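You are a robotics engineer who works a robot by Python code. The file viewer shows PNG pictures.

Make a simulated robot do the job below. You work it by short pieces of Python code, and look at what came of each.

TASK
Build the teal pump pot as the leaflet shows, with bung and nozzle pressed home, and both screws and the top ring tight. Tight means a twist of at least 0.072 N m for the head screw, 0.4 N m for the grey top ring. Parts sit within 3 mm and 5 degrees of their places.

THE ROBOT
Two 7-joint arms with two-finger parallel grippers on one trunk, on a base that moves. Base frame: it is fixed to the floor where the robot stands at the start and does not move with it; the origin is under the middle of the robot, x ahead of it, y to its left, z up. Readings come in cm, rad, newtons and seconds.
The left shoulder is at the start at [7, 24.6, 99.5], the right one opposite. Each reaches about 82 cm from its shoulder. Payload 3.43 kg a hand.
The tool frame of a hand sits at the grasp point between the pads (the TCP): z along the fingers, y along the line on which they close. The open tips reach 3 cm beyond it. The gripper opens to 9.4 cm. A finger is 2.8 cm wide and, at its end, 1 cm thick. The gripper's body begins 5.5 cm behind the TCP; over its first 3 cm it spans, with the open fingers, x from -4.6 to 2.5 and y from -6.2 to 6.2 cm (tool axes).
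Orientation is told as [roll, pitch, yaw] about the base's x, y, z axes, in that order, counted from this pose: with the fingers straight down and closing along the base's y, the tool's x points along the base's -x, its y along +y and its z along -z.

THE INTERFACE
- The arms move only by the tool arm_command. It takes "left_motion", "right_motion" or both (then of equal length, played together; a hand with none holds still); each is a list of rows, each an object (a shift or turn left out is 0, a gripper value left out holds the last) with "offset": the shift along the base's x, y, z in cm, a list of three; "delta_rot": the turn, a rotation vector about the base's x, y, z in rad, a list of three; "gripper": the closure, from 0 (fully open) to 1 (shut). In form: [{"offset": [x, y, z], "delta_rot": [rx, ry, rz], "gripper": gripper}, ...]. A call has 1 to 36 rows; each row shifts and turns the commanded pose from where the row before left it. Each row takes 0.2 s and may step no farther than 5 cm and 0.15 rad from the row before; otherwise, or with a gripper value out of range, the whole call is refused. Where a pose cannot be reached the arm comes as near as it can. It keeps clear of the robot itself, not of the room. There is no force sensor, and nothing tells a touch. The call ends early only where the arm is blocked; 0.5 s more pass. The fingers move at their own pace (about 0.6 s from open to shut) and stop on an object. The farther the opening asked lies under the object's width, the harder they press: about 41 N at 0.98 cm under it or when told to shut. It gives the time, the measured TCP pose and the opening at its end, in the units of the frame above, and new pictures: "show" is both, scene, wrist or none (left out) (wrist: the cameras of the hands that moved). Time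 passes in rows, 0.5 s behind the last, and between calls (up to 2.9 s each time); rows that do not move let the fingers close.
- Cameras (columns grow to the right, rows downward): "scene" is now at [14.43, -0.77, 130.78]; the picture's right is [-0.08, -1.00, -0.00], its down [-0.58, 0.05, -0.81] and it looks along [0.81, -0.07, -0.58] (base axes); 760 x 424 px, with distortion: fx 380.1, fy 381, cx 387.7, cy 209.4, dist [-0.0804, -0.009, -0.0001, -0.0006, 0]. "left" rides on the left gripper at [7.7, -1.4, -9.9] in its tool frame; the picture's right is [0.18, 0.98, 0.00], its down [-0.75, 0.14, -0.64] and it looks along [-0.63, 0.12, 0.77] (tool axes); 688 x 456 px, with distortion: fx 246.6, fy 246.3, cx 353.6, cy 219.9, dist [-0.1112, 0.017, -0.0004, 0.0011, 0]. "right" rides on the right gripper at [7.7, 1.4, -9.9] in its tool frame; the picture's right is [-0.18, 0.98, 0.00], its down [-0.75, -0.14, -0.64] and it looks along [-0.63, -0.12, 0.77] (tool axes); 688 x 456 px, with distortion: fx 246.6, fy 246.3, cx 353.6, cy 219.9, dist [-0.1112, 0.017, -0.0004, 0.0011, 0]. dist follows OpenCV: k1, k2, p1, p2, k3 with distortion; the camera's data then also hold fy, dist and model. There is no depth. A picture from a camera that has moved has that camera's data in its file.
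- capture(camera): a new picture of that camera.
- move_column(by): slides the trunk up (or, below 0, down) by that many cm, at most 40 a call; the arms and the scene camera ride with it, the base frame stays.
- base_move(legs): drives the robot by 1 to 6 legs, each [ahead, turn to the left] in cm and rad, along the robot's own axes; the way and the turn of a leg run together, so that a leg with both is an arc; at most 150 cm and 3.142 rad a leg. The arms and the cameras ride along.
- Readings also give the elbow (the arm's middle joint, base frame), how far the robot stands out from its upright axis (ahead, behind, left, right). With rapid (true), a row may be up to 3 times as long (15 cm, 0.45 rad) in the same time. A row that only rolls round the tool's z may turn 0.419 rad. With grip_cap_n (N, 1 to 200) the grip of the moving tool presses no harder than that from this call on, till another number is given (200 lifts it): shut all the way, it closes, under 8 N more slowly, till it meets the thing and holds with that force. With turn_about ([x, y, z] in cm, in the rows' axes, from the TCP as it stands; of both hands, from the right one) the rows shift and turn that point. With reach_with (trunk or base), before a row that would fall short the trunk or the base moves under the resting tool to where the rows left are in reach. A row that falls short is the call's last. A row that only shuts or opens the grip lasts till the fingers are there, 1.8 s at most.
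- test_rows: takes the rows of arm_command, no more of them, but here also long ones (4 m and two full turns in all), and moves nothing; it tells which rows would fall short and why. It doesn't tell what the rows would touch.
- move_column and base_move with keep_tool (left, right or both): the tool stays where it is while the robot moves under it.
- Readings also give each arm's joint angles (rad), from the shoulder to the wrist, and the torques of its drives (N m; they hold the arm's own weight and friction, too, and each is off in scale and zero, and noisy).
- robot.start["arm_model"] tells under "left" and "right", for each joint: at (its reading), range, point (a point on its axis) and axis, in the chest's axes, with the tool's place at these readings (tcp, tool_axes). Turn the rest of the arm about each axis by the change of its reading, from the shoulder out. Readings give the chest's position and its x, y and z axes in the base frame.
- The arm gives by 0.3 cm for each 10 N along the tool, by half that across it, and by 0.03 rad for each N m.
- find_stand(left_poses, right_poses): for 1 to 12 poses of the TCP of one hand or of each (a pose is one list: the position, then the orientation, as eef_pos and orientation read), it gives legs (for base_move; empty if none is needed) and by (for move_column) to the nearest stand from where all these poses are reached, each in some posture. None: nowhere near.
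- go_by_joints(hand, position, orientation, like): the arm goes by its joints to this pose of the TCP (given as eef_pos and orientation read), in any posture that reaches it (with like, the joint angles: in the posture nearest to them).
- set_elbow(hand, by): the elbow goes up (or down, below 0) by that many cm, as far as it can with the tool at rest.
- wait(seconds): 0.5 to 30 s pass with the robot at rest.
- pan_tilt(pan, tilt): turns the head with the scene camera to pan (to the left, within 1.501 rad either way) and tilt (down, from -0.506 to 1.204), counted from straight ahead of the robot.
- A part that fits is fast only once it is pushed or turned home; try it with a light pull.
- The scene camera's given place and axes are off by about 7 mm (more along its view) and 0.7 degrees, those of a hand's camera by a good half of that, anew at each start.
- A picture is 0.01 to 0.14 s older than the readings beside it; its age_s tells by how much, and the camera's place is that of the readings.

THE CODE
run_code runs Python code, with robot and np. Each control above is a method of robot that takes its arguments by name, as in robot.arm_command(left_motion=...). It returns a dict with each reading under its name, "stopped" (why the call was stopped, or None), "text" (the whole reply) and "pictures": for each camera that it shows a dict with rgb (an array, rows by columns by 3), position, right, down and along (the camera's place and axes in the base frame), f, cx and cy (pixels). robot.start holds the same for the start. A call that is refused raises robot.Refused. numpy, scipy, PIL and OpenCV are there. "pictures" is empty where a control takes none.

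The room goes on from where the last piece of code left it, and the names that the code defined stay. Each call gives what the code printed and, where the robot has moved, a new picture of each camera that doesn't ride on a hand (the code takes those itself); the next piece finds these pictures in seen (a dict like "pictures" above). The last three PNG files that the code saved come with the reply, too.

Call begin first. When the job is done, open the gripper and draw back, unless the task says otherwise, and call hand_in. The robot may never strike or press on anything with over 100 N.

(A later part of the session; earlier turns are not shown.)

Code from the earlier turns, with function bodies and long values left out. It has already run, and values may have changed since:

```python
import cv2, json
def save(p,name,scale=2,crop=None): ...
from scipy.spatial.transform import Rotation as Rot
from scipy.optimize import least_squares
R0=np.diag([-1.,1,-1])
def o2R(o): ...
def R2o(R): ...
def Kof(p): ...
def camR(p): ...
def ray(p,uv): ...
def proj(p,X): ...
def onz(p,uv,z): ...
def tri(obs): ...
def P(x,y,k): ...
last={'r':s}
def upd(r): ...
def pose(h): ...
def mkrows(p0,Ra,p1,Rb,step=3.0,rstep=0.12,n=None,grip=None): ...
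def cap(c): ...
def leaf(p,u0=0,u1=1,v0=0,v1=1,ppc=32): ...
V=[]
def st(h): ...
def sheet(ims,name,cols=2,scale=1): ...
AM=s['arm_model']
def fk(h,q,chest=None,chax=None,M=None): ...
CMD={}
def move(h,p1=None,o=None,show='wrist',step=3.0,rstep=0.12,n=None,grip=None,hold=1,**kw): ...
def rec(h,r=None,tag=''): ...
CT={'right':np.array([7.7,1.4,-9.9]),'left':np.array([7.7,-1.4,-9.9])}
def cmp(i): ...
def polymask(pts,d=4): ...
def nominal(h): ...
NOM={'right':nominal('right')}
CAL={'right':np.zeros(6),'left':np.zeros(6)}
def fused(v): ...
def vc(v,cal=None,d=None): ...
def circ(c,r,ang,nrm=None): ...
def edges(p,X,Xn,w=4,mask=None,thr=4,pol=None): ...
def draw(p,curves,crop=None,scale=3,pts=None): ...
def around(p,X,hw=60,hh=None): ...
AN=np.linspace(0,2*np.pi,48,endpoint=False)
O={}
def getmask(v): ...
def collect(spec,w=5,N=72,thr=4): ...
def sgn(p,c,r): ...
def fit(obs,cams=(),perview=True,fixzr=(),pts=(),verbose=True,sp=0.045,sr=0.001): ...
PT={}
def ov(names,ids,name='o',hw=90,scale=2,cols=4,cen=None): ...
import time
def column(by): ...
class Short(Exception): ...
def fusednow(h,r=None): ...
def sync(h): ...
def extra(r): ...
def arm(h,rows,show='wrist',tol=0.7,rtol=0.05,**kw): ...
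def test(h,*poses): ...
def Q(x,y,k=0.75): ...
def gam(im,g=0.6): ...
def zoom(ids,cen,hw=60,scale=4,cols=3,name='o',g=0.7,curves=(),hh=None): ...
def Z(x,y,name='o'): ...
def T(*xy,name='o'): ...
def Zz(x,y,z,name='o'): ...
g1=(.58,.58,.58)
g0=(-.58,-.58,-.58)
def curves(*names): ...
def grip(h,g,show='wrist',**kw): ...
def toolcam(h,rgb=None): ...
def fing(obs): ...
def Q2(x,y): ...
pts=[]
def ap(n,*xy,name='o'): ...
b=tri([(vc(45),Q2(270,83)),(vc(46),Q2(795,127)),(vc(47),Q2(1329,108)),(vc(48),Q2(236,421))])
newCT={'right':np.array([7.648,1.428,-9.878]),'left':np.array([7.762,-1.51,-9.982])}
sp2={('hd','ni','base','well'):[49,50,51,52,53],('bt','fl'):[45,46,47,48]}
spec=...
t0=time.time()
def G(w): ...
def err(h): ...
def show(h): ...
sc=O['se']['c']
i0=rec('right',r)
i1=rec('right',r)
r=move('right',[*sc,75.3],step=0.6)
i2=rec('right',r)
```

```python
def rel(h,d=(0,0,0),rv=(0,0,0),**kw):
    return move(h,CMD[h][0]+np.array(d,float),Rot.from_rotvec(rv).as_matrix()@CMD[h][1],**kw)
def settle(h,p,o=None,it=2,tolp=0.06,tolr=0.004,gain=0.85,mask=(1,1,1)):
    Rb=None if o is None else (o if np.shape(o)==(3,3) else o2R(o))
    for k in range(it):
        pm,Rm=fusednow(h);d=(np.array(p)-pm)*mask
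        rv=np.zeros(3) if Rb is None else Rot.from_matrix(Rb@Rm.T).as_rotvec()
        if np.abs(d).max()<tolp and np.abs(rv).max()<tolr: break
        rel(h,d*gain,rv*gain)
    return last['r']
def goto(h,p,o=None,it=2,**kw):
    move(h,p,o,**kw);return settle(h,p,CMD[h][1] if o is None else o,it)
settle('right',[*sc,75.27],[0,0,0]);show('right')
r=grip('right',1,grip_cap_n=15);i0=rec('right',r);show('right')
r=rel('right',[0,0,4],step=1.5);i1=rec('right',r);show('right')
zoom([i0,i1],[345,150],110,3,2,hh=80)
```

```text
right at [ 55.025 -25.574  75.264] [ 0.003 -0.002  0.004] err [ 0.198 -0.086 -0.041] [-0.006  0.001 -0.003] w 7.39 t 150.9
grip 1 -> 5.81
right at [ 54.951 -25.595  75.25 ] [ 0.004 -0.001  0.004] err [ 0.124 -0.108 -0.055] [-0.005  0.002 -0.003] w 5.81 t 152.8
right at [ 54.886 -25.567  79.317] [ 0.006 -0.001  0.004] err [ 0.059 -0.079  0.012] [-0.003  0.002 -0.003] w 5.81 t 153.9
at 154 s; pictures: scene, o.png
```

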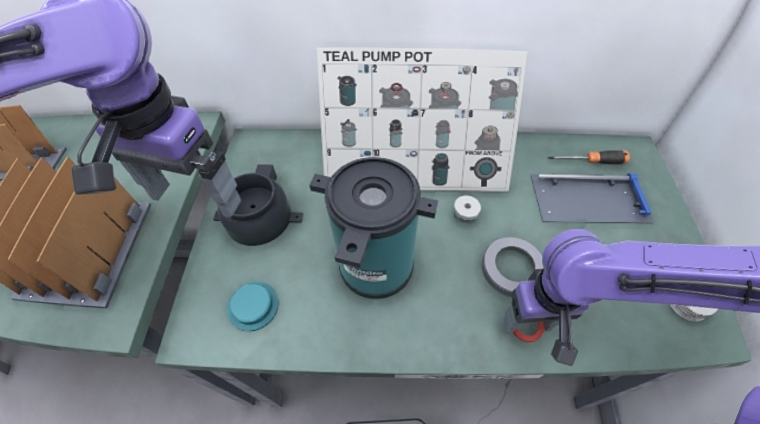

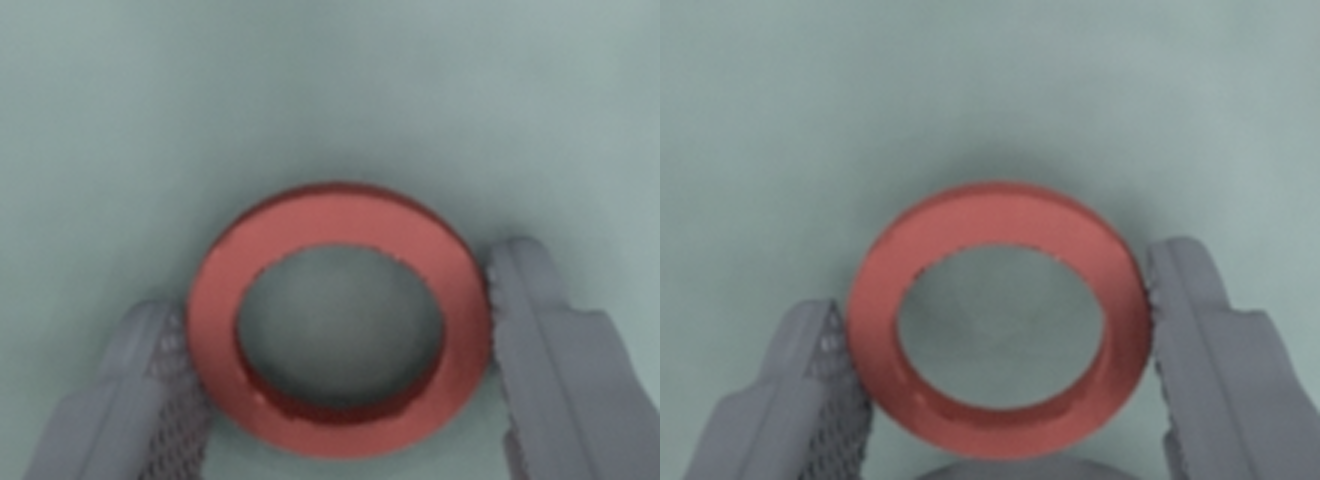

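```python
def fitrig(p,c0,circs,Rz=np.eye(3),free=(0,1,2),tilt=False,ws=(4,2,2),mask=None,thr=3,verbose=True):
    """rigid set of coaxial circles: circs=[(dz,r,pol,side)], frame Rz (z = part's up); returns centre, R"""
    c=np.array(c0,float);Rz=Rz.copy();free=list(free)
    for w in ws:
        obs=[]
        for dz,r,pol,side in circs:
            a=np.linspace(0,2*np.pi,90,endpoint=False);cc=c+Rz[:,2]*dz
            loc=Rz.T@(p['position']-cc);cs=np.cos(a-np.arctan2(loc[1],loc[0]))
            if side=='near':a=a[cs>0.25]
            elif side=='far':a=a[cs<0]
            elif side is not None and not isinstance(side,str): a=a[(cs>=side[0])&(cs<=side[1])]
            X=circ(cc,r,a,Rz);Xn=circ(cc,r,a-.01,Rz)
            u=proj(p,X);t=proj(p,Xn)-u;sg=np.sign(np.median(((proj(p,circ(cc,r+.02,a,Rz))-u)*np.c_[t[:,1],-t[:,0]]).sum(1)))
            idx,e,n=edges(p,X,Xn,w,mask,thr,None if pol is None else np.array(pol)*sg)
            if len(idx)>2: obs.append((dz,r,a[idx],e,n))
        def un(x):
            cc=c.copy();cc[free]+=x[:len(free)]
            return cc,(Rz@Rot.from_rotvec([x[-2],x[-1],0]).as_matrix() if tilt else Rz)
        def res(x):
            cc,R=un(x);return np.concatenate([((proj(p,circ(cc+R[:,2]*dz,r,a,R))-e)*n).sum(1) for dz,r,a,e,n in obs])
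        so=least_squares(res,np.zeros(len(free)+2*tilt),loss='cauchy',f_scale=0.5);c,Rz=un(so.x)
    if verbose: print('fitrig',c,'axis',Rz[:,2],'n',[len(o[2]) for o in obs],'res',np.round(np.median(np.abs(so.fun)),2))
    return c,Rz
UP=R0.copy()  # part's up = -tool z
SE=[(0,2.908,(-1,0,0),'far'),(0,2.071,(1,0,0),'near')]
c,_=fitrig(toolcam('right',V[i0]['rgb']),[0,0,2.5],[(0,2.908,(-1,0,0),None),(0,2.071,(1,0,0),None)],UP)
c,_=fitrig(toolcam('right',V[i0]['rgb']),c,[(0,2.908,(-1,0,0),None),(0,2.071,(1,0,0),None)],UP,tilt=True)
pc=np.array(O['pot']['c'])
move('right',[57,-22,104],[0,0,0.2])
r=goto('right',[*pc,101.5],[0,0,0.3]);i0=rec('right',r);show('right')
POT=[(0,3.119,g1,'far'),(0.66,6.19,g1,'far'),(0.62,6.53,g0,'near')]
zoom([i0],[*pc,95.6],150,3,1,hh=130,curves=curves('pot','nh','eR','eL'))
```

```text
fitrig [0.025 0.001 2.429] axis [ 0.  0. -1.] n [90, 90] res 0.46
fitrig [-0.038 -0.023  2.548] axis [ 0.045 -0.005 -0.999] n [90, 90] res 0.34
right at [ 70.182  -0.051 101.457] [-0.004  0.001  0.301] err [ 0.081 -0.115 -0.07 ] [-0.011  0.001 -0.002] w 5.81 t 160.2
at 160 s; pictures: scene, o.png
```

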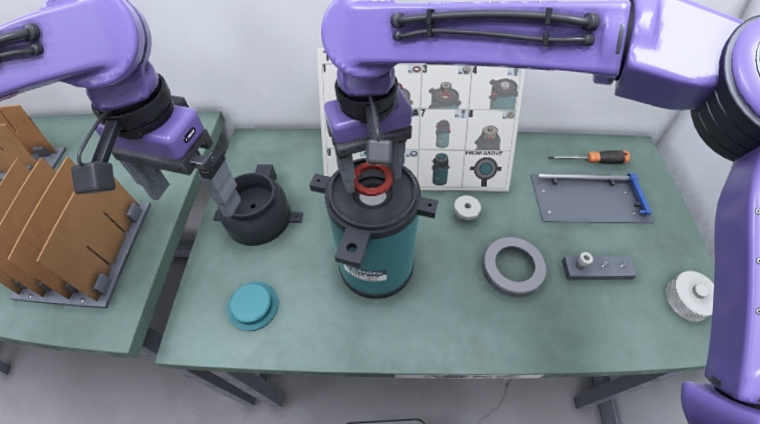

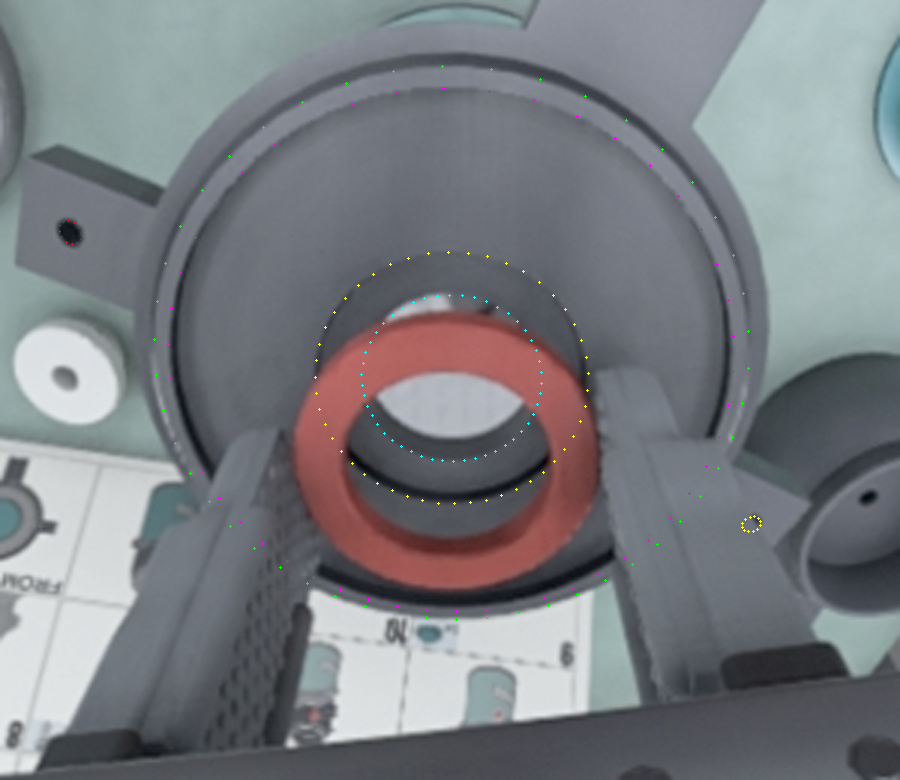

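```python
r=move('right',CMD['right'][0]+[0,0,-2.2],step=1.0);settle('right',[*pc,99.25],[0,0,0.3]);show('right')
r=rel('right',[0,0,-0.6],step=0.3);i0=rec('right',r);show('right')
r=grip('right',G(7.0));i1=rec('right',r)
r=rel('right',[0,0,4],step=1.5);i2=rec('right',r)
zoom([i0,i1,i2],[*pc,95.6],80,3,3,hh=70,curves=[circ([*pc,95.8],2.908,AN),circ([*pc,95.8],2.07,AN)])
```

```text
right at [69.978 -0.04  99.268] [-0.005  0.002  0.295] err [-0.004 -0.115 -0.111] [-0.008  0.001 -0.002] w 5.81 t 162.3
right at [70.125 -0.045 98.696] [-0.007  0.002  0.295] err [ 0.143 -0.12  -0.082] [-0.01  -0.    -0.002] w 5.81 t 163.2
grip 0.25531914893617025 -> 7.03
at 165 s; pictures: scene, o.png
```

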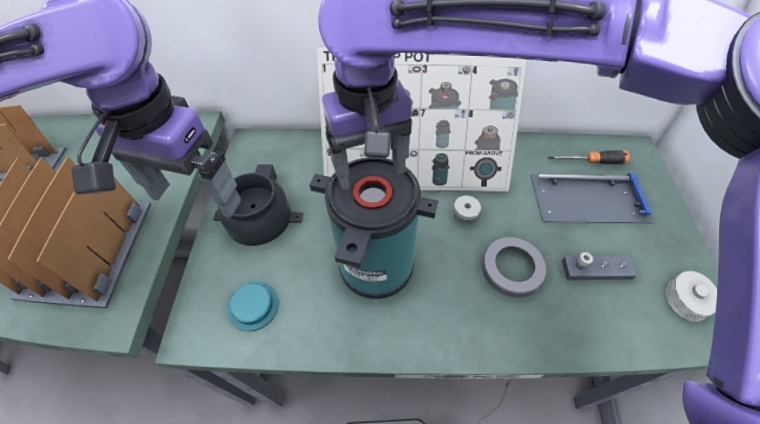

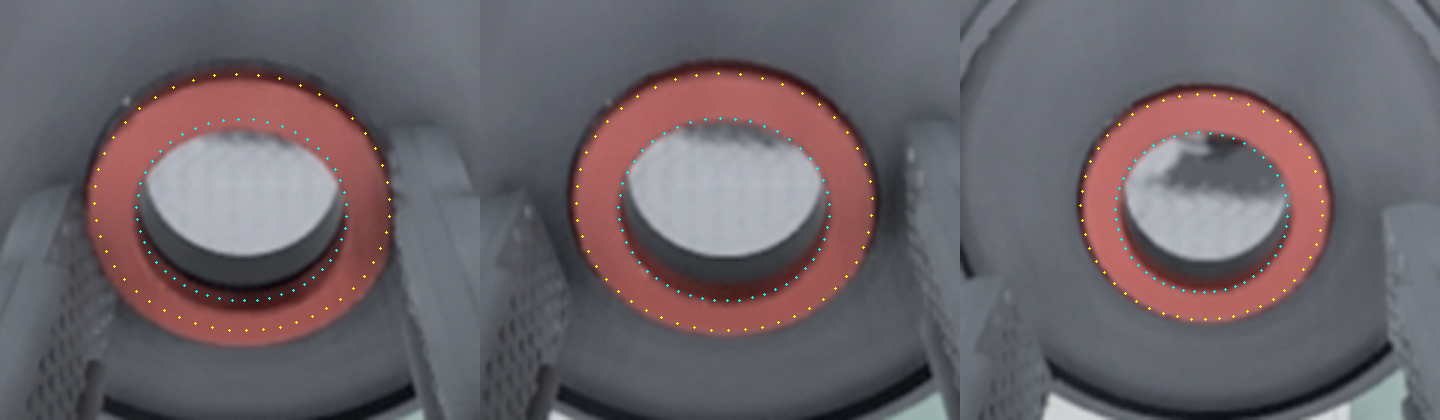

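```python
bc=np.array(O['bu']['c'])
move('right',[78,-18,103],[0,0,0.3],grip=G(7.6))
move('right',[*bc,84],[0,0,0.3])
r=goto('right',[*bc,80],[0,0,0.3],it=1,step=2);i0=rec('right',r);show('right')
BU=[(0,2.768,g0,'far'),(0,0.715,g1,None)]
c,_=fitrig(toolcam('right',V[i0]['rgb']),vc(i0)['tR'].T@(np.array([*bc,75.63])-vc(i0)['tp']),BU,UP,free=(0,1))
d=vc(i0)['tR']@[c[0],c[1],0];print(d)
r=rel('right',[d[0],d[1],0]);r=rel('right',[0,0,-2.4],step=1);i1=rec('right',r);show('right')
r=grip('right',1,grip_cap_n=35);i2=rec('right',r)
r=rel('right',[0,0,5],step=1.5);i3=rec('right',r)
c,_=fitrig(toolcam('right',V[i3]['rgb']),[0,0,2.0],BU,UP)
zoom([i0,i1,i2,i3],[345,150],110,3,2,hh=80)
```

```text
right at [ 81.092 -19.691  79.939] [ 0.002 -0.002  0.303] err [ 0.181 -0.01  -0.038] [-0.003 -0.002 -0.003] w 7.63 t 171.3
fitrig [-0.118 -0.06   4.309] axis [ 0.  0. -1.] n [45, 90] res 0.36
[ 0.131 -0.022  0.   ]
right at [ 81.256 -19.757  77.527] [ 0.002 -0.001  0.303] err [ 0.215 -0.054 -0.05 ] [-0.003 -0.001 -0.002] w 7.63 t 172.8
grip 1 -> 5.51
fitrig [0.333 0.053 2.076] axis [ 0.  0. -1.] n [13, 90] res 0.13
at 175 s; pictures: scene, o.png
```

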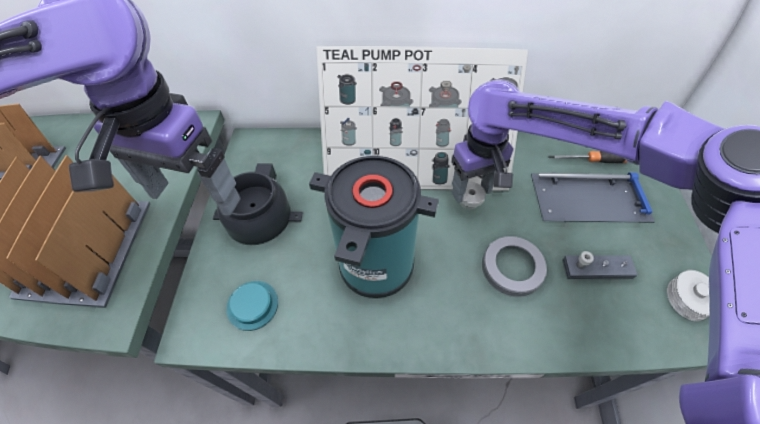

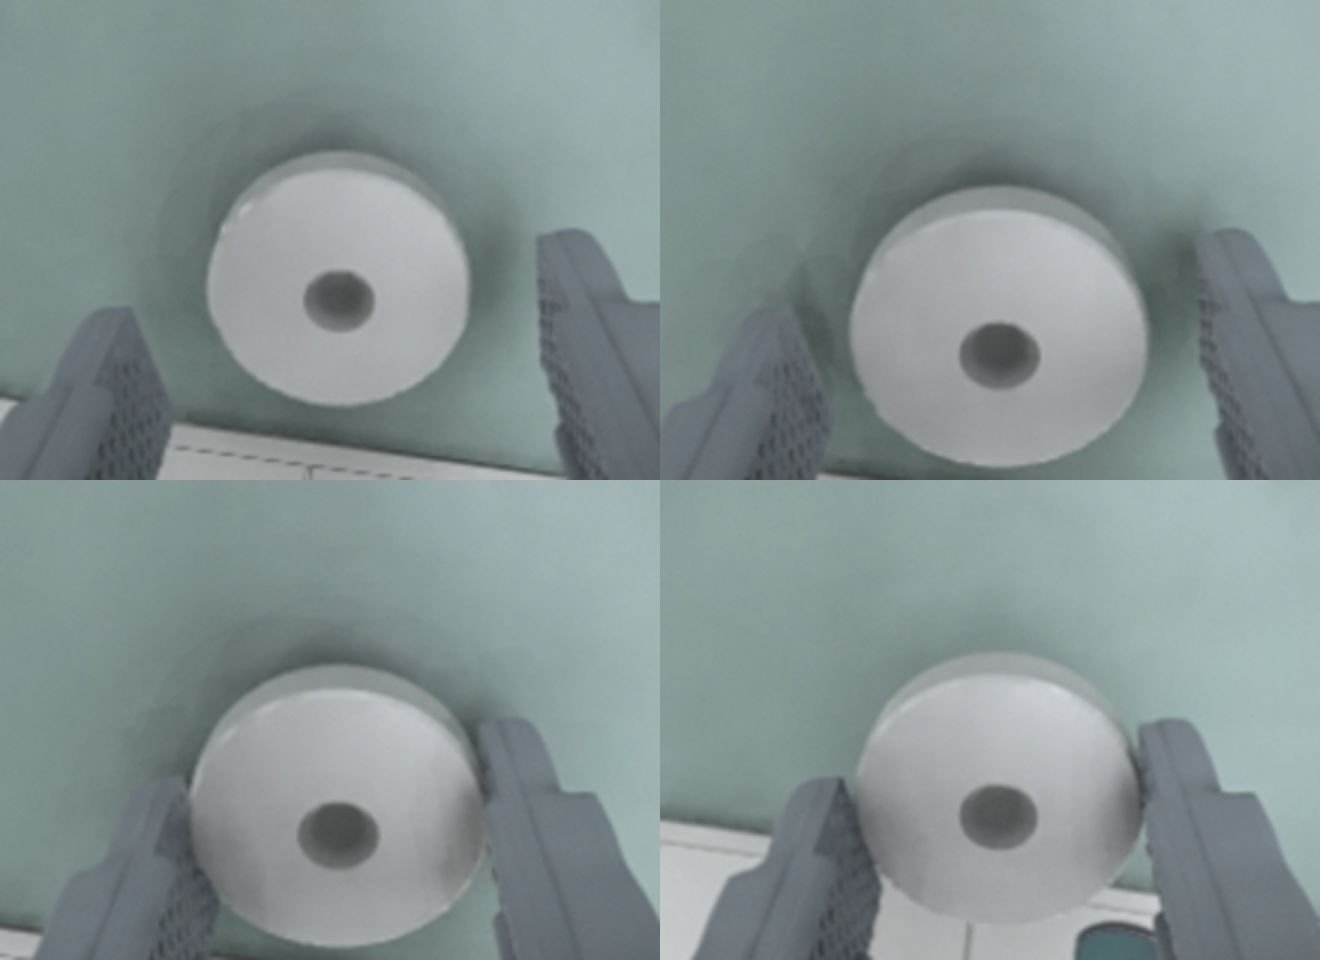

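```python
r=upd(robot.wait(seconds=1));i4=rec('right');show('right')
BU2=[(0,2.768,None,None),(0,0.715,g1,None),(-1.2,2.768,None,(0.6,1))]
for i in (i2,i3,i4):
    p=toolcam('right',V[i]['rgb'])
    c,Rz=fitrig(p,[0.0,0,1.9] if i==i2 else [0.2,0,2.2],BU2,UP,tilt=True,thr=1.5)
sheet([draw(p,[circ(c+Rz[:,2]*dz,r_,AN,Rz) for dz,r_,_,_ in BU2],(270,110,420,240),5)],'o',1)
```

```text
right at [ 81.213 -19.729  82.539] [ 0.002 -0.     0.303] err [ 0.171 -0.026 -0.038] [-0.004 -0.    -0.002] w 5.51 t 176.2
fitrig [0.173 0.023 1.719] axis [-0.005 -0.006 -1.   ] n [84, 90, 26] res 0.43
fitrig [0.196 0.015 2.319] axis [ 0.023 -0.009 -1.   ] n [76, 90, 25] res 0.24
fitrig [0.198 0.017 2.311] axis [ 0.025 -0.007 -1.   ] n [73, 90, 25] res 0.22
at 176 s; pictures: scene, o.png
```

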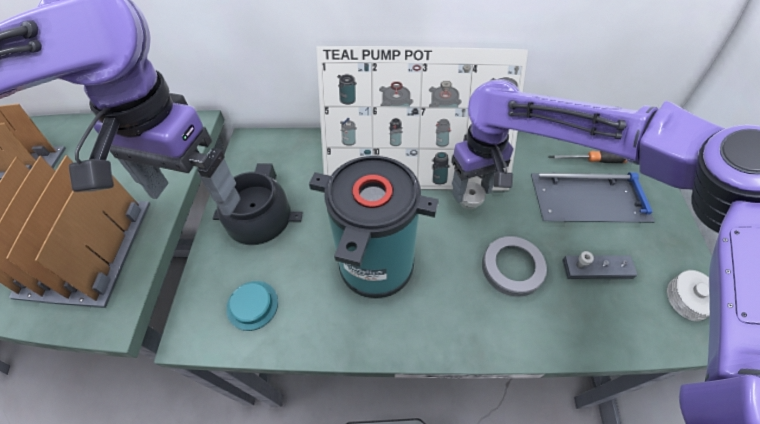

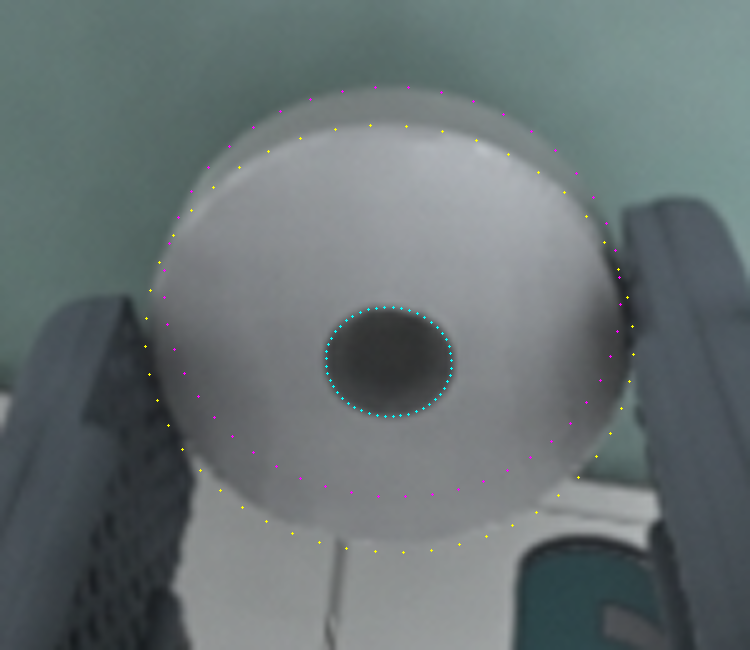

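```python
r=rel('right',[0,0,-4.4],step=1);show('right')
r=grip('right',G(7.2));i0=rec('right',r)
r=rel('right',[0,0,-1.1],step=0.6);i1=rec('right',r);show('right')
c,Rz=fitrig(toolcam('right',V[i1]['rgb']),[0.1,0,1.45],BU,UP,thr=2)
r=grip('right',1,grip_cap_n=200);r=rel('right',hold=3);i2=rec('right',r)
c,Rz=fitrig(toolcam('right',V[i2]['rgb']),c,BU,UP,thr=2)
r=rel('right',[0,0,1],step=0.3);r=rel('right',[0,0,3],step=1);i3=rec('right',r);show('right')
c,Rz=fitrig(toolcam('right',V[i3]['rgb']),c,BU,UP,thr=2)
zoom([i0,i1,i2,i3],[345,165],110,3,2,hh=80)
```

```text
right at [ 81.14  -19.785  78.15 ] [0.002 0.    0.303] err [ 0.099 -0.083 -0.027] [-0.004 -0.    -0.002] w 5.51 t 177.6
grip 0.23404255319148937 -> 7.2
right at [ 81.17  -19.759  77.056] [ 0.003 -0.     0.303] err [ 0.129 -0.057 -0.021] [-0.003 -0.001 -0.003] w 7.2 t 179.4
fitrig [0.13  0.049 1.438] axis [ 0.  0. -1.] n [45, 90] res 0.39
grip 1 -> 5.48
fitrig [0.167 0.021 1.352] axis [ 0.  0. -1.] n [45, 90] res 0.36
right at [ 81.212 -19.755  80.965] [0.003 0.    0.302] err [ 0.171 -0.052 -0.113] [-0.003 -0.    -0.003] w 5.48 t 183.8
fitrig [0.408 0.062 0.974] axis [ 0.  0. -1.] n [8, 90] res 0.14
at 184 s; pictures: scene, o.png
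```

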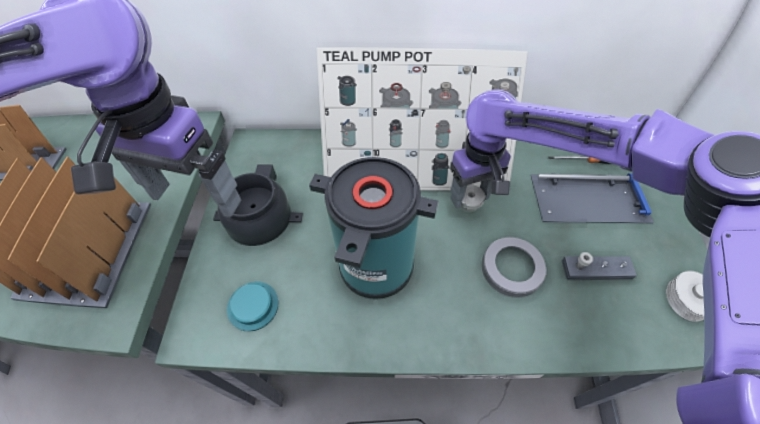

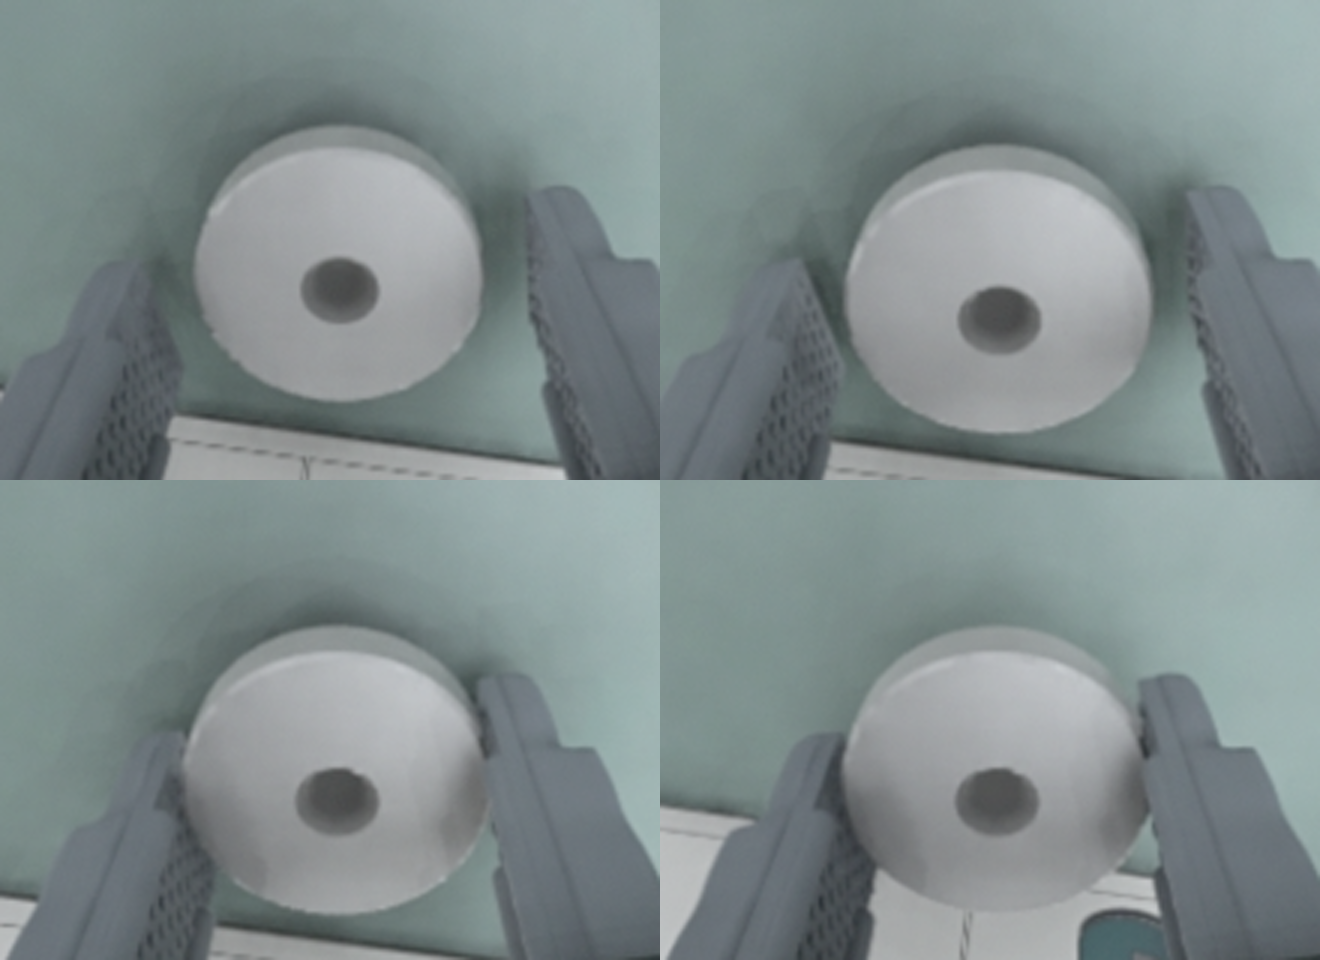

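```python
def hull(p,X,m):
    u=np.atleast_2d(proj(p,X));cv2.fillConvexPoly(m,cv2.convexHull(u.astype(np.int32)),1)
def box(x,y,z): return np.array([[a,b,c] for a in x for b in y for c in z],float)
BODY={'right':[(95,456),(148,348),(155,318),(172,283),(262,279),(470,255),(530,245),(550,258),(547,330),(615,456)],'left':(np.array([(130,684),(228,520),(222,410),(275,402),(780,450),(822,545),(880,684)])/1.5).tolist()}
def gmask(h,w,held=()):
    p=toolcam(h);m=np.zeros((456,688),np.uint8)
    cv2.fillPoly(m,[np.array(BODY[h],np.int32)],1)
    for sg in(-1,1):
        hull(p,box((-1.5,1.5),(sg*(w/2-.05),sg*(w/2+1.1)),(-5,3.05)),m)
        hull(p,box((-1.5,1.5),(sg*(w/2-.05),sg*(w/2+1.8)),(-5,1.2)),m)
        hull(p,box((-1.5,1.9),(sg*(w/2-.05),sg*(w/2+1.9)),(-5.5,-4.3)),m)
    for X in held: hull(p,X,m)
    return cv2.dilate(m,np.ones((7,7),np.uint8))>0
HELD={'right':[],'left':[]}
def cyl(c,r,z0,z1): return np.r_[circ([c[0],c[1],z0],r,AN),circ([c[0],c[1],z1],r,AN)]
_rec2=rec
def rec(h,r=None,tag=''):
    i=_rec2(h,r,tag)
    if h!='scene': V[i]['mask']=gmask(h,V[i]['w'],HELD[h])
    return i
def locate(i,names,ws=(4,2,1.5),verbose=True,sp=0.08,sr=0.0012):
    v=V[i];v['d']=np.zeros(6)
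    for w in ws:
        obs=collect({n:[i] for n in names},w,thr=2)
        def res(d,det=False):
            p=vc(i,None,d);out=[]
            for _,on,kn,a,e,n in obs:
                z,r=O[on]['k'][kn][:2];out.append(((proj(p,circ([*O[on]['c'],z],r,a))-e)*n).sum(1)/0.4*min(1,np.sqrt(20/len(a))))
            if det: return out
            o=np.concatenate(out);return np.r_[np.sign(o)*np.sqrt(np.log1p(o*o)),d/np.array([sp]*3+[sr]*3)]
        v['d']=least_squares(res,v['d'],x_scale=[1]*3+[.02]*3).x
    p=vc(i)
    if verbose: print('loc',i,p['tp'],R2o(p['tR']),'d',v['d'][:3],[(o[1]+o[2],len(o[3]),round(float(np.median(np.abs(x))),2)) for o,x in zip(obs,res(v['d'],True))])
    return p['tp'],p['tR']
O['pot']['k']['rimi'][0]-=0.1;O['pot']['k']['rimo'][0]-=0.1
import copy
keep=copy.deepcopy(O['pot']['c'])
fit(collect({('pot','rimi','rimo'):[21,22,23,24,25,26,54,55,56,57,58]},2,thr=2),[],perview=False);O['pot']['c']=keep
O['sp']={'c':list(pc),'k':{'o':[95.8,2.908,(-1,0,0)],'i':[95.8,2.071,(1,0,0)]}}
HELD['right']=[cyl([.167,.02],2.8,1.36,2.6),cyl([.167,.02],2.1,2.5,4.9)]
bt=np.array([0.167,0.02,4.84])
move('right',[78,-17,104],[0,0,0.3])
Rg=o2R([0,0,0.3])
r=move('right',np.array([*pc,97.0])-Rg@bt,Rg,hold=2);i0=rec('right',r)
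POTF=['nh','eR','eL',('pot','rimi','rimo')]
tp,tR=locate(i0,POTF);print('tip',tp+tR@bt)
zoom([i0],[*pc,95.6],170,2.5,1,hh=130,curves=curves('pot','nh','eR','eL'))
```

```text
('c', 'pot') [70.142, -0.043] +- [0.005 0.003]
('k', 'pot', 'rimi') [96.214, 6.171] +- [0.025 0.015]
('k', 'pot', 'rimo') [96.171, 6.505] +- [0.018 0.004]
med res 0.07631058070362247 d rms None
loc 77 [ 70.424  -0.034 101.763] [-0.006 -0.001  0.294] d [-0.021  0.018 -0.062] [('nht', 17, 0.98), ('eRt', 72, 0.35), ('potrimi', 5, 0.61), ('potrimo', 30, 0.38)]
tip [70.273 -0.091 96.923]
at 188 s; pictures: scene, o.png
```

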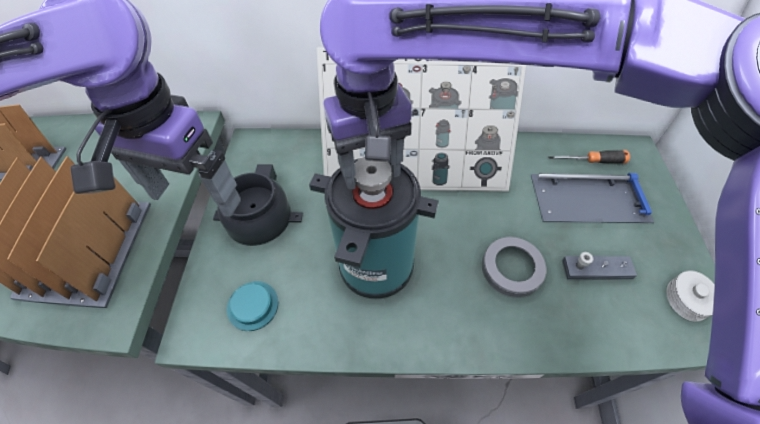

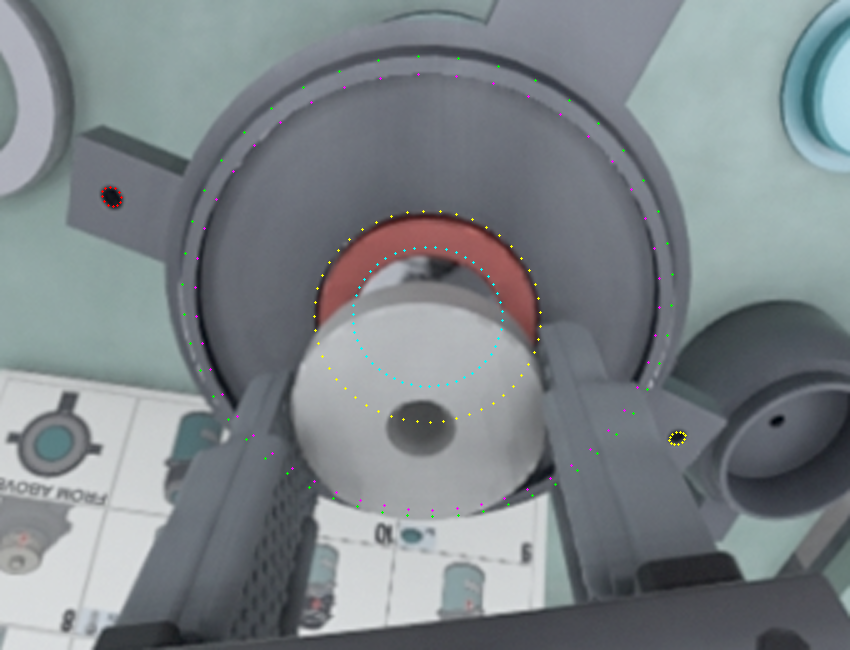

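```python
def jac(h,q,pt=None):
    m=AM[h];R=np.eye(3);t=np.zeros(3);ax=[];ps=[]
    for i in range(7):
        a=np.array(m['axis'][i],float);a/=np.linalg.norm(a);p=np.array(m['point'][i])
        ax.append(R@a);ps.append(R@p+t)
        Ri=Rot.from_rotvec(a*(q[i]-m['at'][i])).as_matrix();t=R@(p-Ri@p)+t;R=R@Ri
    e=R@np.array(m['tcp'])+t
    return np.array([np.r_[np.cross(a,(e-p)/100),a] for a,p in zip(ax,ps)]).T
def tau(h,n=4):
    return np.mean([robot.capture(camera=h).get(h+'_joint torques',last['r'][h+'_joint torques']) for _ in range(1)]+[last['r'][h+'_joint torques']],0)
TW=np.array([.3,.3,.3,.3,.06,.06,.04])
def force(h,t0,t=None):
    t=np.array(last['r'][h+'_joint torques']) if t is None else t
    J=jac(h,last['r'][h+'_joint angles'])
    A=np.r_[J.T/TW[:,None],np.diag([1/30]*3+[1/.5]*3)];b=np.r_[-(t-t0)/TW,np.zeros(6)]
    return np.linalg.lstsq(A,b,rcond=None)[0]
def tq(h): return np.array(last['r'][h+'_joint torques'])
r=rel('right',[-0.13,0.05,-0.6],step=0.5);t0=tq('right');i0=rec('right',r);tp,tR=locate(i0,POTF);print('tip',tp+tR@bt)
d=pc-(tp+tR@bt)[:2];r=rel('right',[d[0]*.7,d[1]*.7,-0.3])
for k in range(5):
    r=rel('right',[0,0,-0.4],step=0.2);i0=rec('right',r);tp,tR=locate(i0,POTF,verbose=False);F=force('right',t0)
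    print('tip',tp+tR@bt,'cmd z',CMD['right'][0][2],'err',tp-CMD['right'][0],'F',F)
    if F[2]>10: break
zoom([i0],[*pc,95.6],170,2.5,1,hh=130,curves=curves('pot','nh','eR','eL'))
```

```text
loc 78 [ 70.331   0.018 101.197] [-0.007 -0.001  0.295] d [ 0.023 -0.015  0.001] [('nht', 19, 0.93), ('eRt', 72, 0.36), ('potrimi', 6, 0.75), ('potrimo', 30, 0.5)]
tip [70.18  -0.042 96.357]
tip [70.183 -0.048 95.708] cmd z 100.53999999999996 err [ 0.18  -0.025  0.009] F [ 2.958  1.162 -0.758 -0.216  0.632  0.083]
tip [70.188  0.002 95.347] cmd z 100.13999999999994 err [0.186 0.027 0.047] F [ 2.36   0.824 -0.441 -0.188  0.52  -0.03 ]
tip [70.204 -0.037 95.041] cmd z 99.73999999999992 err [ 0.207 -0.016  0.141] F [ 1.588 -0.076 -0.604  0.022  0.426  0.05 ]
tip [70.172 -0.056 94.501] cmd z 99.3399999999999 err [ 0.174 -0.033  0.002] F [ 2.687  1.515 -2.088 -0.158  0.361  0.05 ]
tip [70.212 -0.039 94.197] cmd z 98.93999999999988 err [ 0.21  -0.013  0.098] F [ 1.921 -0.259  0.043 -0.032  0.514 -0.028]
at 195 s; pictures: scene, o.png
```

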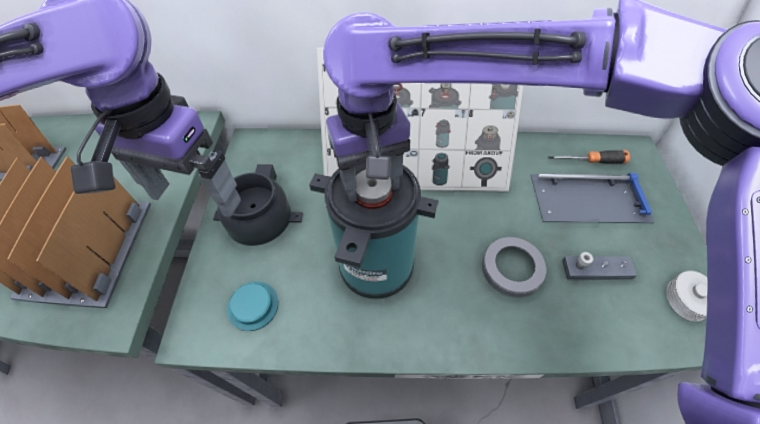

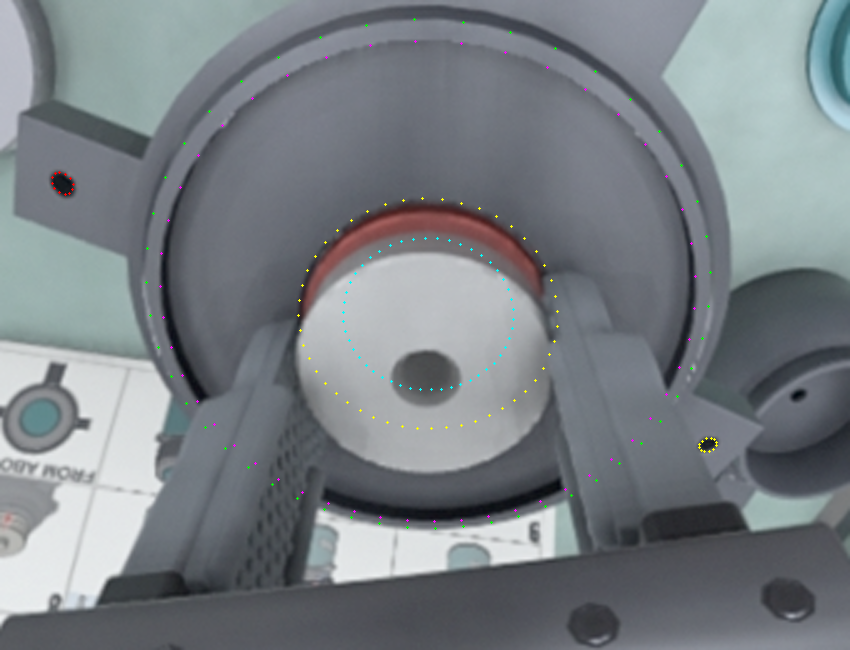

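```python
r=grip('right',G(7.4));HELD['right']=[];i0=rec('right',r)
r=rel('right',[0,0,2.2],step=1);i1=rec('right',r);locate(i1,POTF)
c,Rz=fitrig(vc(i1),[*pc,97.4],BU,thr=2,free=(2,))
c,Rz=fitrig(vc(i1),c,BU,thr=2)
zoom([i0,i1],[*pc,96.6],80,4,2,hh=70,curves=[circ([*pc,97.0],2.768,AN)])
```

```text
grip 0.21276595744680848 -> 7.39
loc 85 [ 70.394  -0.018 101.126] [-0.006 -0.002  0.293] d [ 0.026  0.047 -0.033] [('nht', 17, 0.79), ('eRt', 72, 0.4), ('potrimi', 20, 0.21), ('potrimo', 30, 0.37)]
fitrig [70.14  -0.044 97.371] axis [0. 0. 1.] n [45, 90] res 0.31
fitrig [70.236 -0.033 97.207] axis [0. 0. 1.] n [45, 90] res 0.33
at 196 s; pictures: scene, o.png
```

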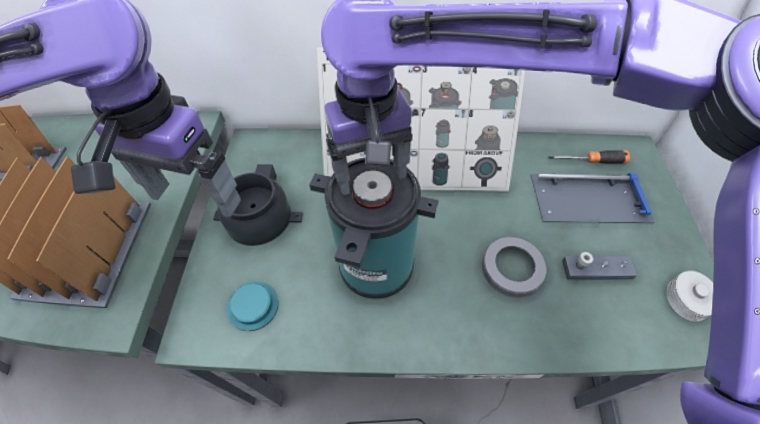

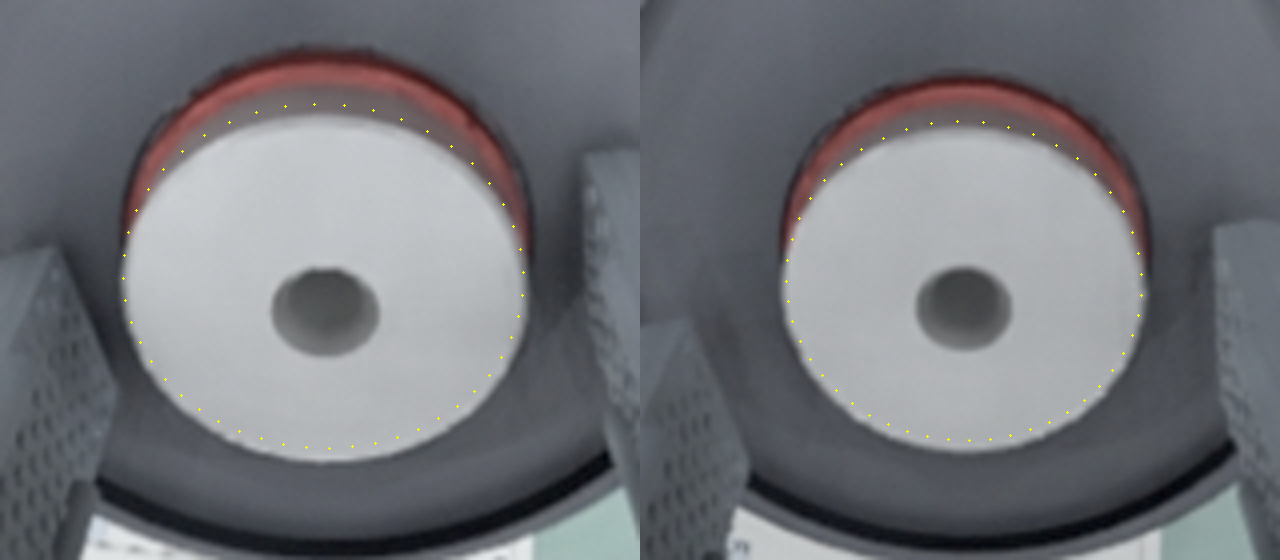

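```python
r=grip('right',1,grip_cap_n=20)
d=pc-fusednow('right')[0][:2]
r=rel('right',[-0.22,0,-0.4],step=0.3);t0=tq('right');i0=rec('right',r);tp,_=locate(i0,POTF);e0=tp-CMD['right'][0]
for k in range(9):
    r=rel('right',[0,0,-0.2],step=0.2,tol=2.0);i0=rec('right',r);tp,tR=locate(i0,POTF,verbose=False);F=force('right',t0)
    print('tcp',tp,'cmd z %.2f'%CMD['right'][0][2],'err',tp-CMD['right'][0]-e0,'F',F[:3])
    if F[2]>38: break
zoom([i0],[*pc,95.6],170,2.5,1,hh=130,curves=curves('pot','nh','eR','eL'))
```

```text
grip 1 -> 0.0
loc 86 [ 70.164  -0.012 100.807] [-0.007 -0.001  0.294] d [ 0.019 -0.037  0.1  ] [('nht', 26, 1.01), ('eRt', 72, 0.43), ('eLt', 72, 0.13), ('potrimi', 21, 0.14), ('potrimo', 30, 0.39)]
tcp [ 70.173   0.03  100.591] cmd z 100.54 err [ 0.01   0.042 -0.016] F [-0.245  0.673 -0.614]
tcp [ 70.18    0.035 100.466] cmd z 100.34 err [0.017 0.046 0.059] F [-0.421  0.422 -0.808]
tcp [ 70.159   0.046 100.226] cmd z 100.14 err [-0.004  0.057  0.02 ] F [-1.609 -1.277 -0.812]
tcp [ 70.186   0.06  100.132] cmd z 99.94 err [0.022 0.072 0.125] F [4.052 3.209 1.957]
tcp [ 70.1     0.038 100.179] cmd z 99.74 err [-0.064  0.05   0.372] F [0.496 0.638 7.403]
tcp [ 70.105   0.042 100.182] cmd z 99.54 err [-0.059  0.054  0.575] F [0.692 0.223 8.917]
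tcp [ 70.114   0.051 100.18 ] cmd z 99.34 err [-0.05   0.063  0.773] F [-0.799  0.743 15.963]
tcp [ 70.108   0.06  100.179] cmd z 99.14 err [-0.055  0.072  0.973] F [ 1.328  1.126 20.159]
tcp [ 70.112   0.077 100.178] cmd z 98.94 err [-0.052  0.088  1.171] F [ 1.33   0.084 23.758]
at 207 s; pictures: scene, o.png
```

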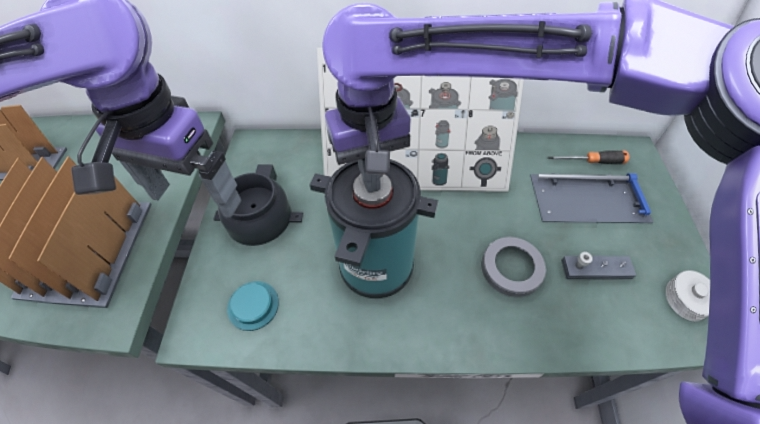

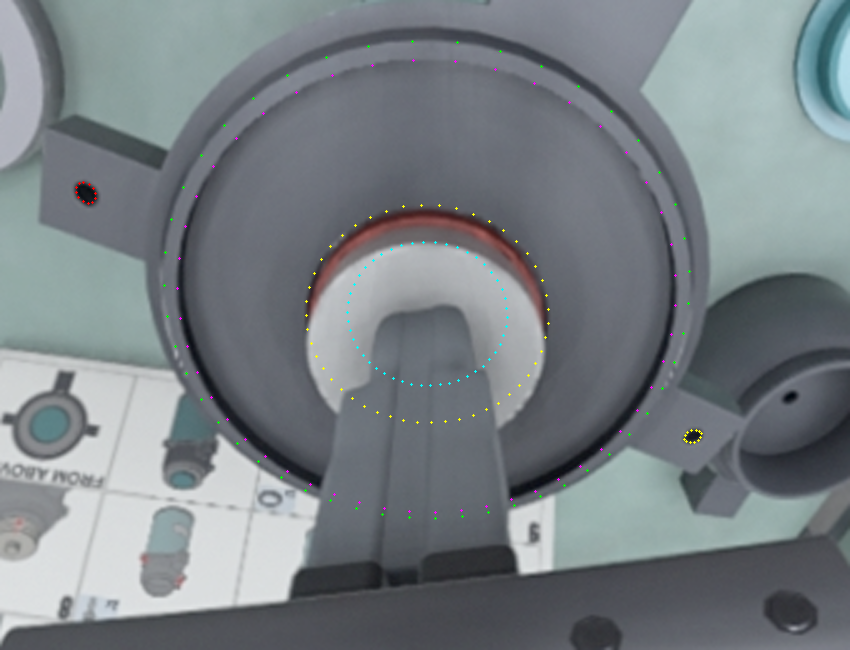

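```python
for k in range(4):
    r=rel('right',[0,0,-0.2],step=0.2,tol=2.6);i0=rec('right',r);tp,tR=locate(i0,POTF,verbose=False);F=force('right',t0)
    print('tcp',tp,'cmd z %.2f'%CMD['right'][0][2],'err',tp-CMD['right'][0]-e0,'F',F[:3])
    if F[2]>50: break
```

```text
tcp [ 70.112   0.085 100.175] cmd z 98.74 err [-0.051  0.097  1.368] F [ 2.811  0.708 28.546]
tcp [ 70.105   0.111 100.176] cmd z 98.54 err [-0.059  0.123  1.57 ] F [ 3.562  0.452 33.217]
tcp [ 70.097   0.123 100.176] cmd z 98.34 err [-0.066  0.135  1.769] F [ 3.139  2.361 37.132]
tcp [ 70.087   0.14  100.176] cmd z 98.14 err [-0.076  0.152  1.969] F [ 3.561  1.352 41.018]
at 210 s; pictures: scene
```

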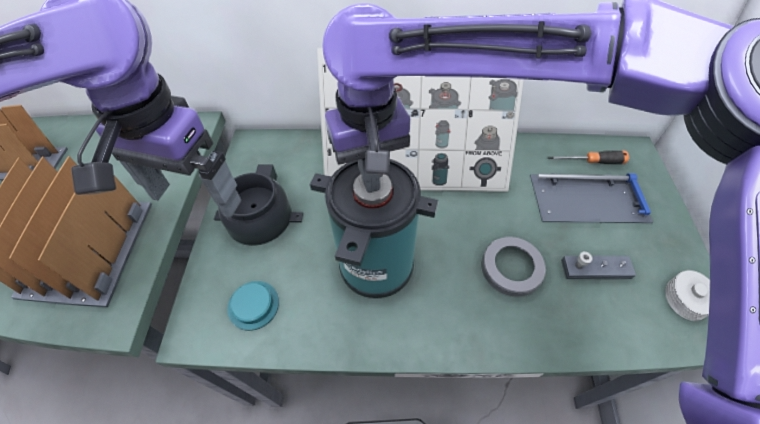

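```python
r=rel('right',[0,0,2.5],step=0.6,tol=2);r=rel('right',[0,0,3],grip=0)
i0=rec('right',r);locate(i0,POTF)
r=move('right',[68,-2,103.5],[0,-0.7,0.6])
r=move('right',[69,-1.5,101.8],[0,-0.95,0.6]);i1=rec('right',r);locate(i1,POTF)
for i in (i0,i1):
    c,Rz=fitrig(vc(i),[*pc,97.2],BU,thr=2,free=(2,),mask=V[i]['mask'])
save(V[i1]['rgb'][::-1,::-1],'r',1.5)
p=vc(i1);az=np.arctan2(p['position'][1]-pc[1],p['position'][0]-pc[0])
ar=az+np.array([-.9,-.5,.5,.9])
zoom([i1],[*pc,96.3],80,8,1,hh=45,curves=[circ([*pc,97.18],2.768,ar),circ([*pc,96.0],2.768,ar),circ([*pc,95.8],2.768,ar),circ([*pc,95.8],2.908,ar)])
```

```text
loc 100 [ 70.165   0.061 103.732] [-0.008 -0.002  0.294] d [0.051 0.061 0.028] [('nht', 28, 0.5), ('eRt', 72, 0.48), ('potrimi', 33, 0.23), ('potrimo', 30, 0.33)]
loc 101 [ 69.195  -1.483 101.816] [-0.001 -0.95   0.592] d [ 0.07  -0.007  0.061] [('nht', 4, 3.46), ('eRt', 61, 0.57), ('eLt', 72, 0.26), ('potrimi', 23, 0.88), ('potrimo', 26, 0.37)]
fitrig [70.14  -0.044 97.255] axis [0. 0. 1.] n [45, 90] res 0.2
fitrig [70.14  -0.044 97.23 ] axis [0. 0. 1.] n [45, 90] res 0.11
at 215 s; pictures: scene, r.png, o.png
```

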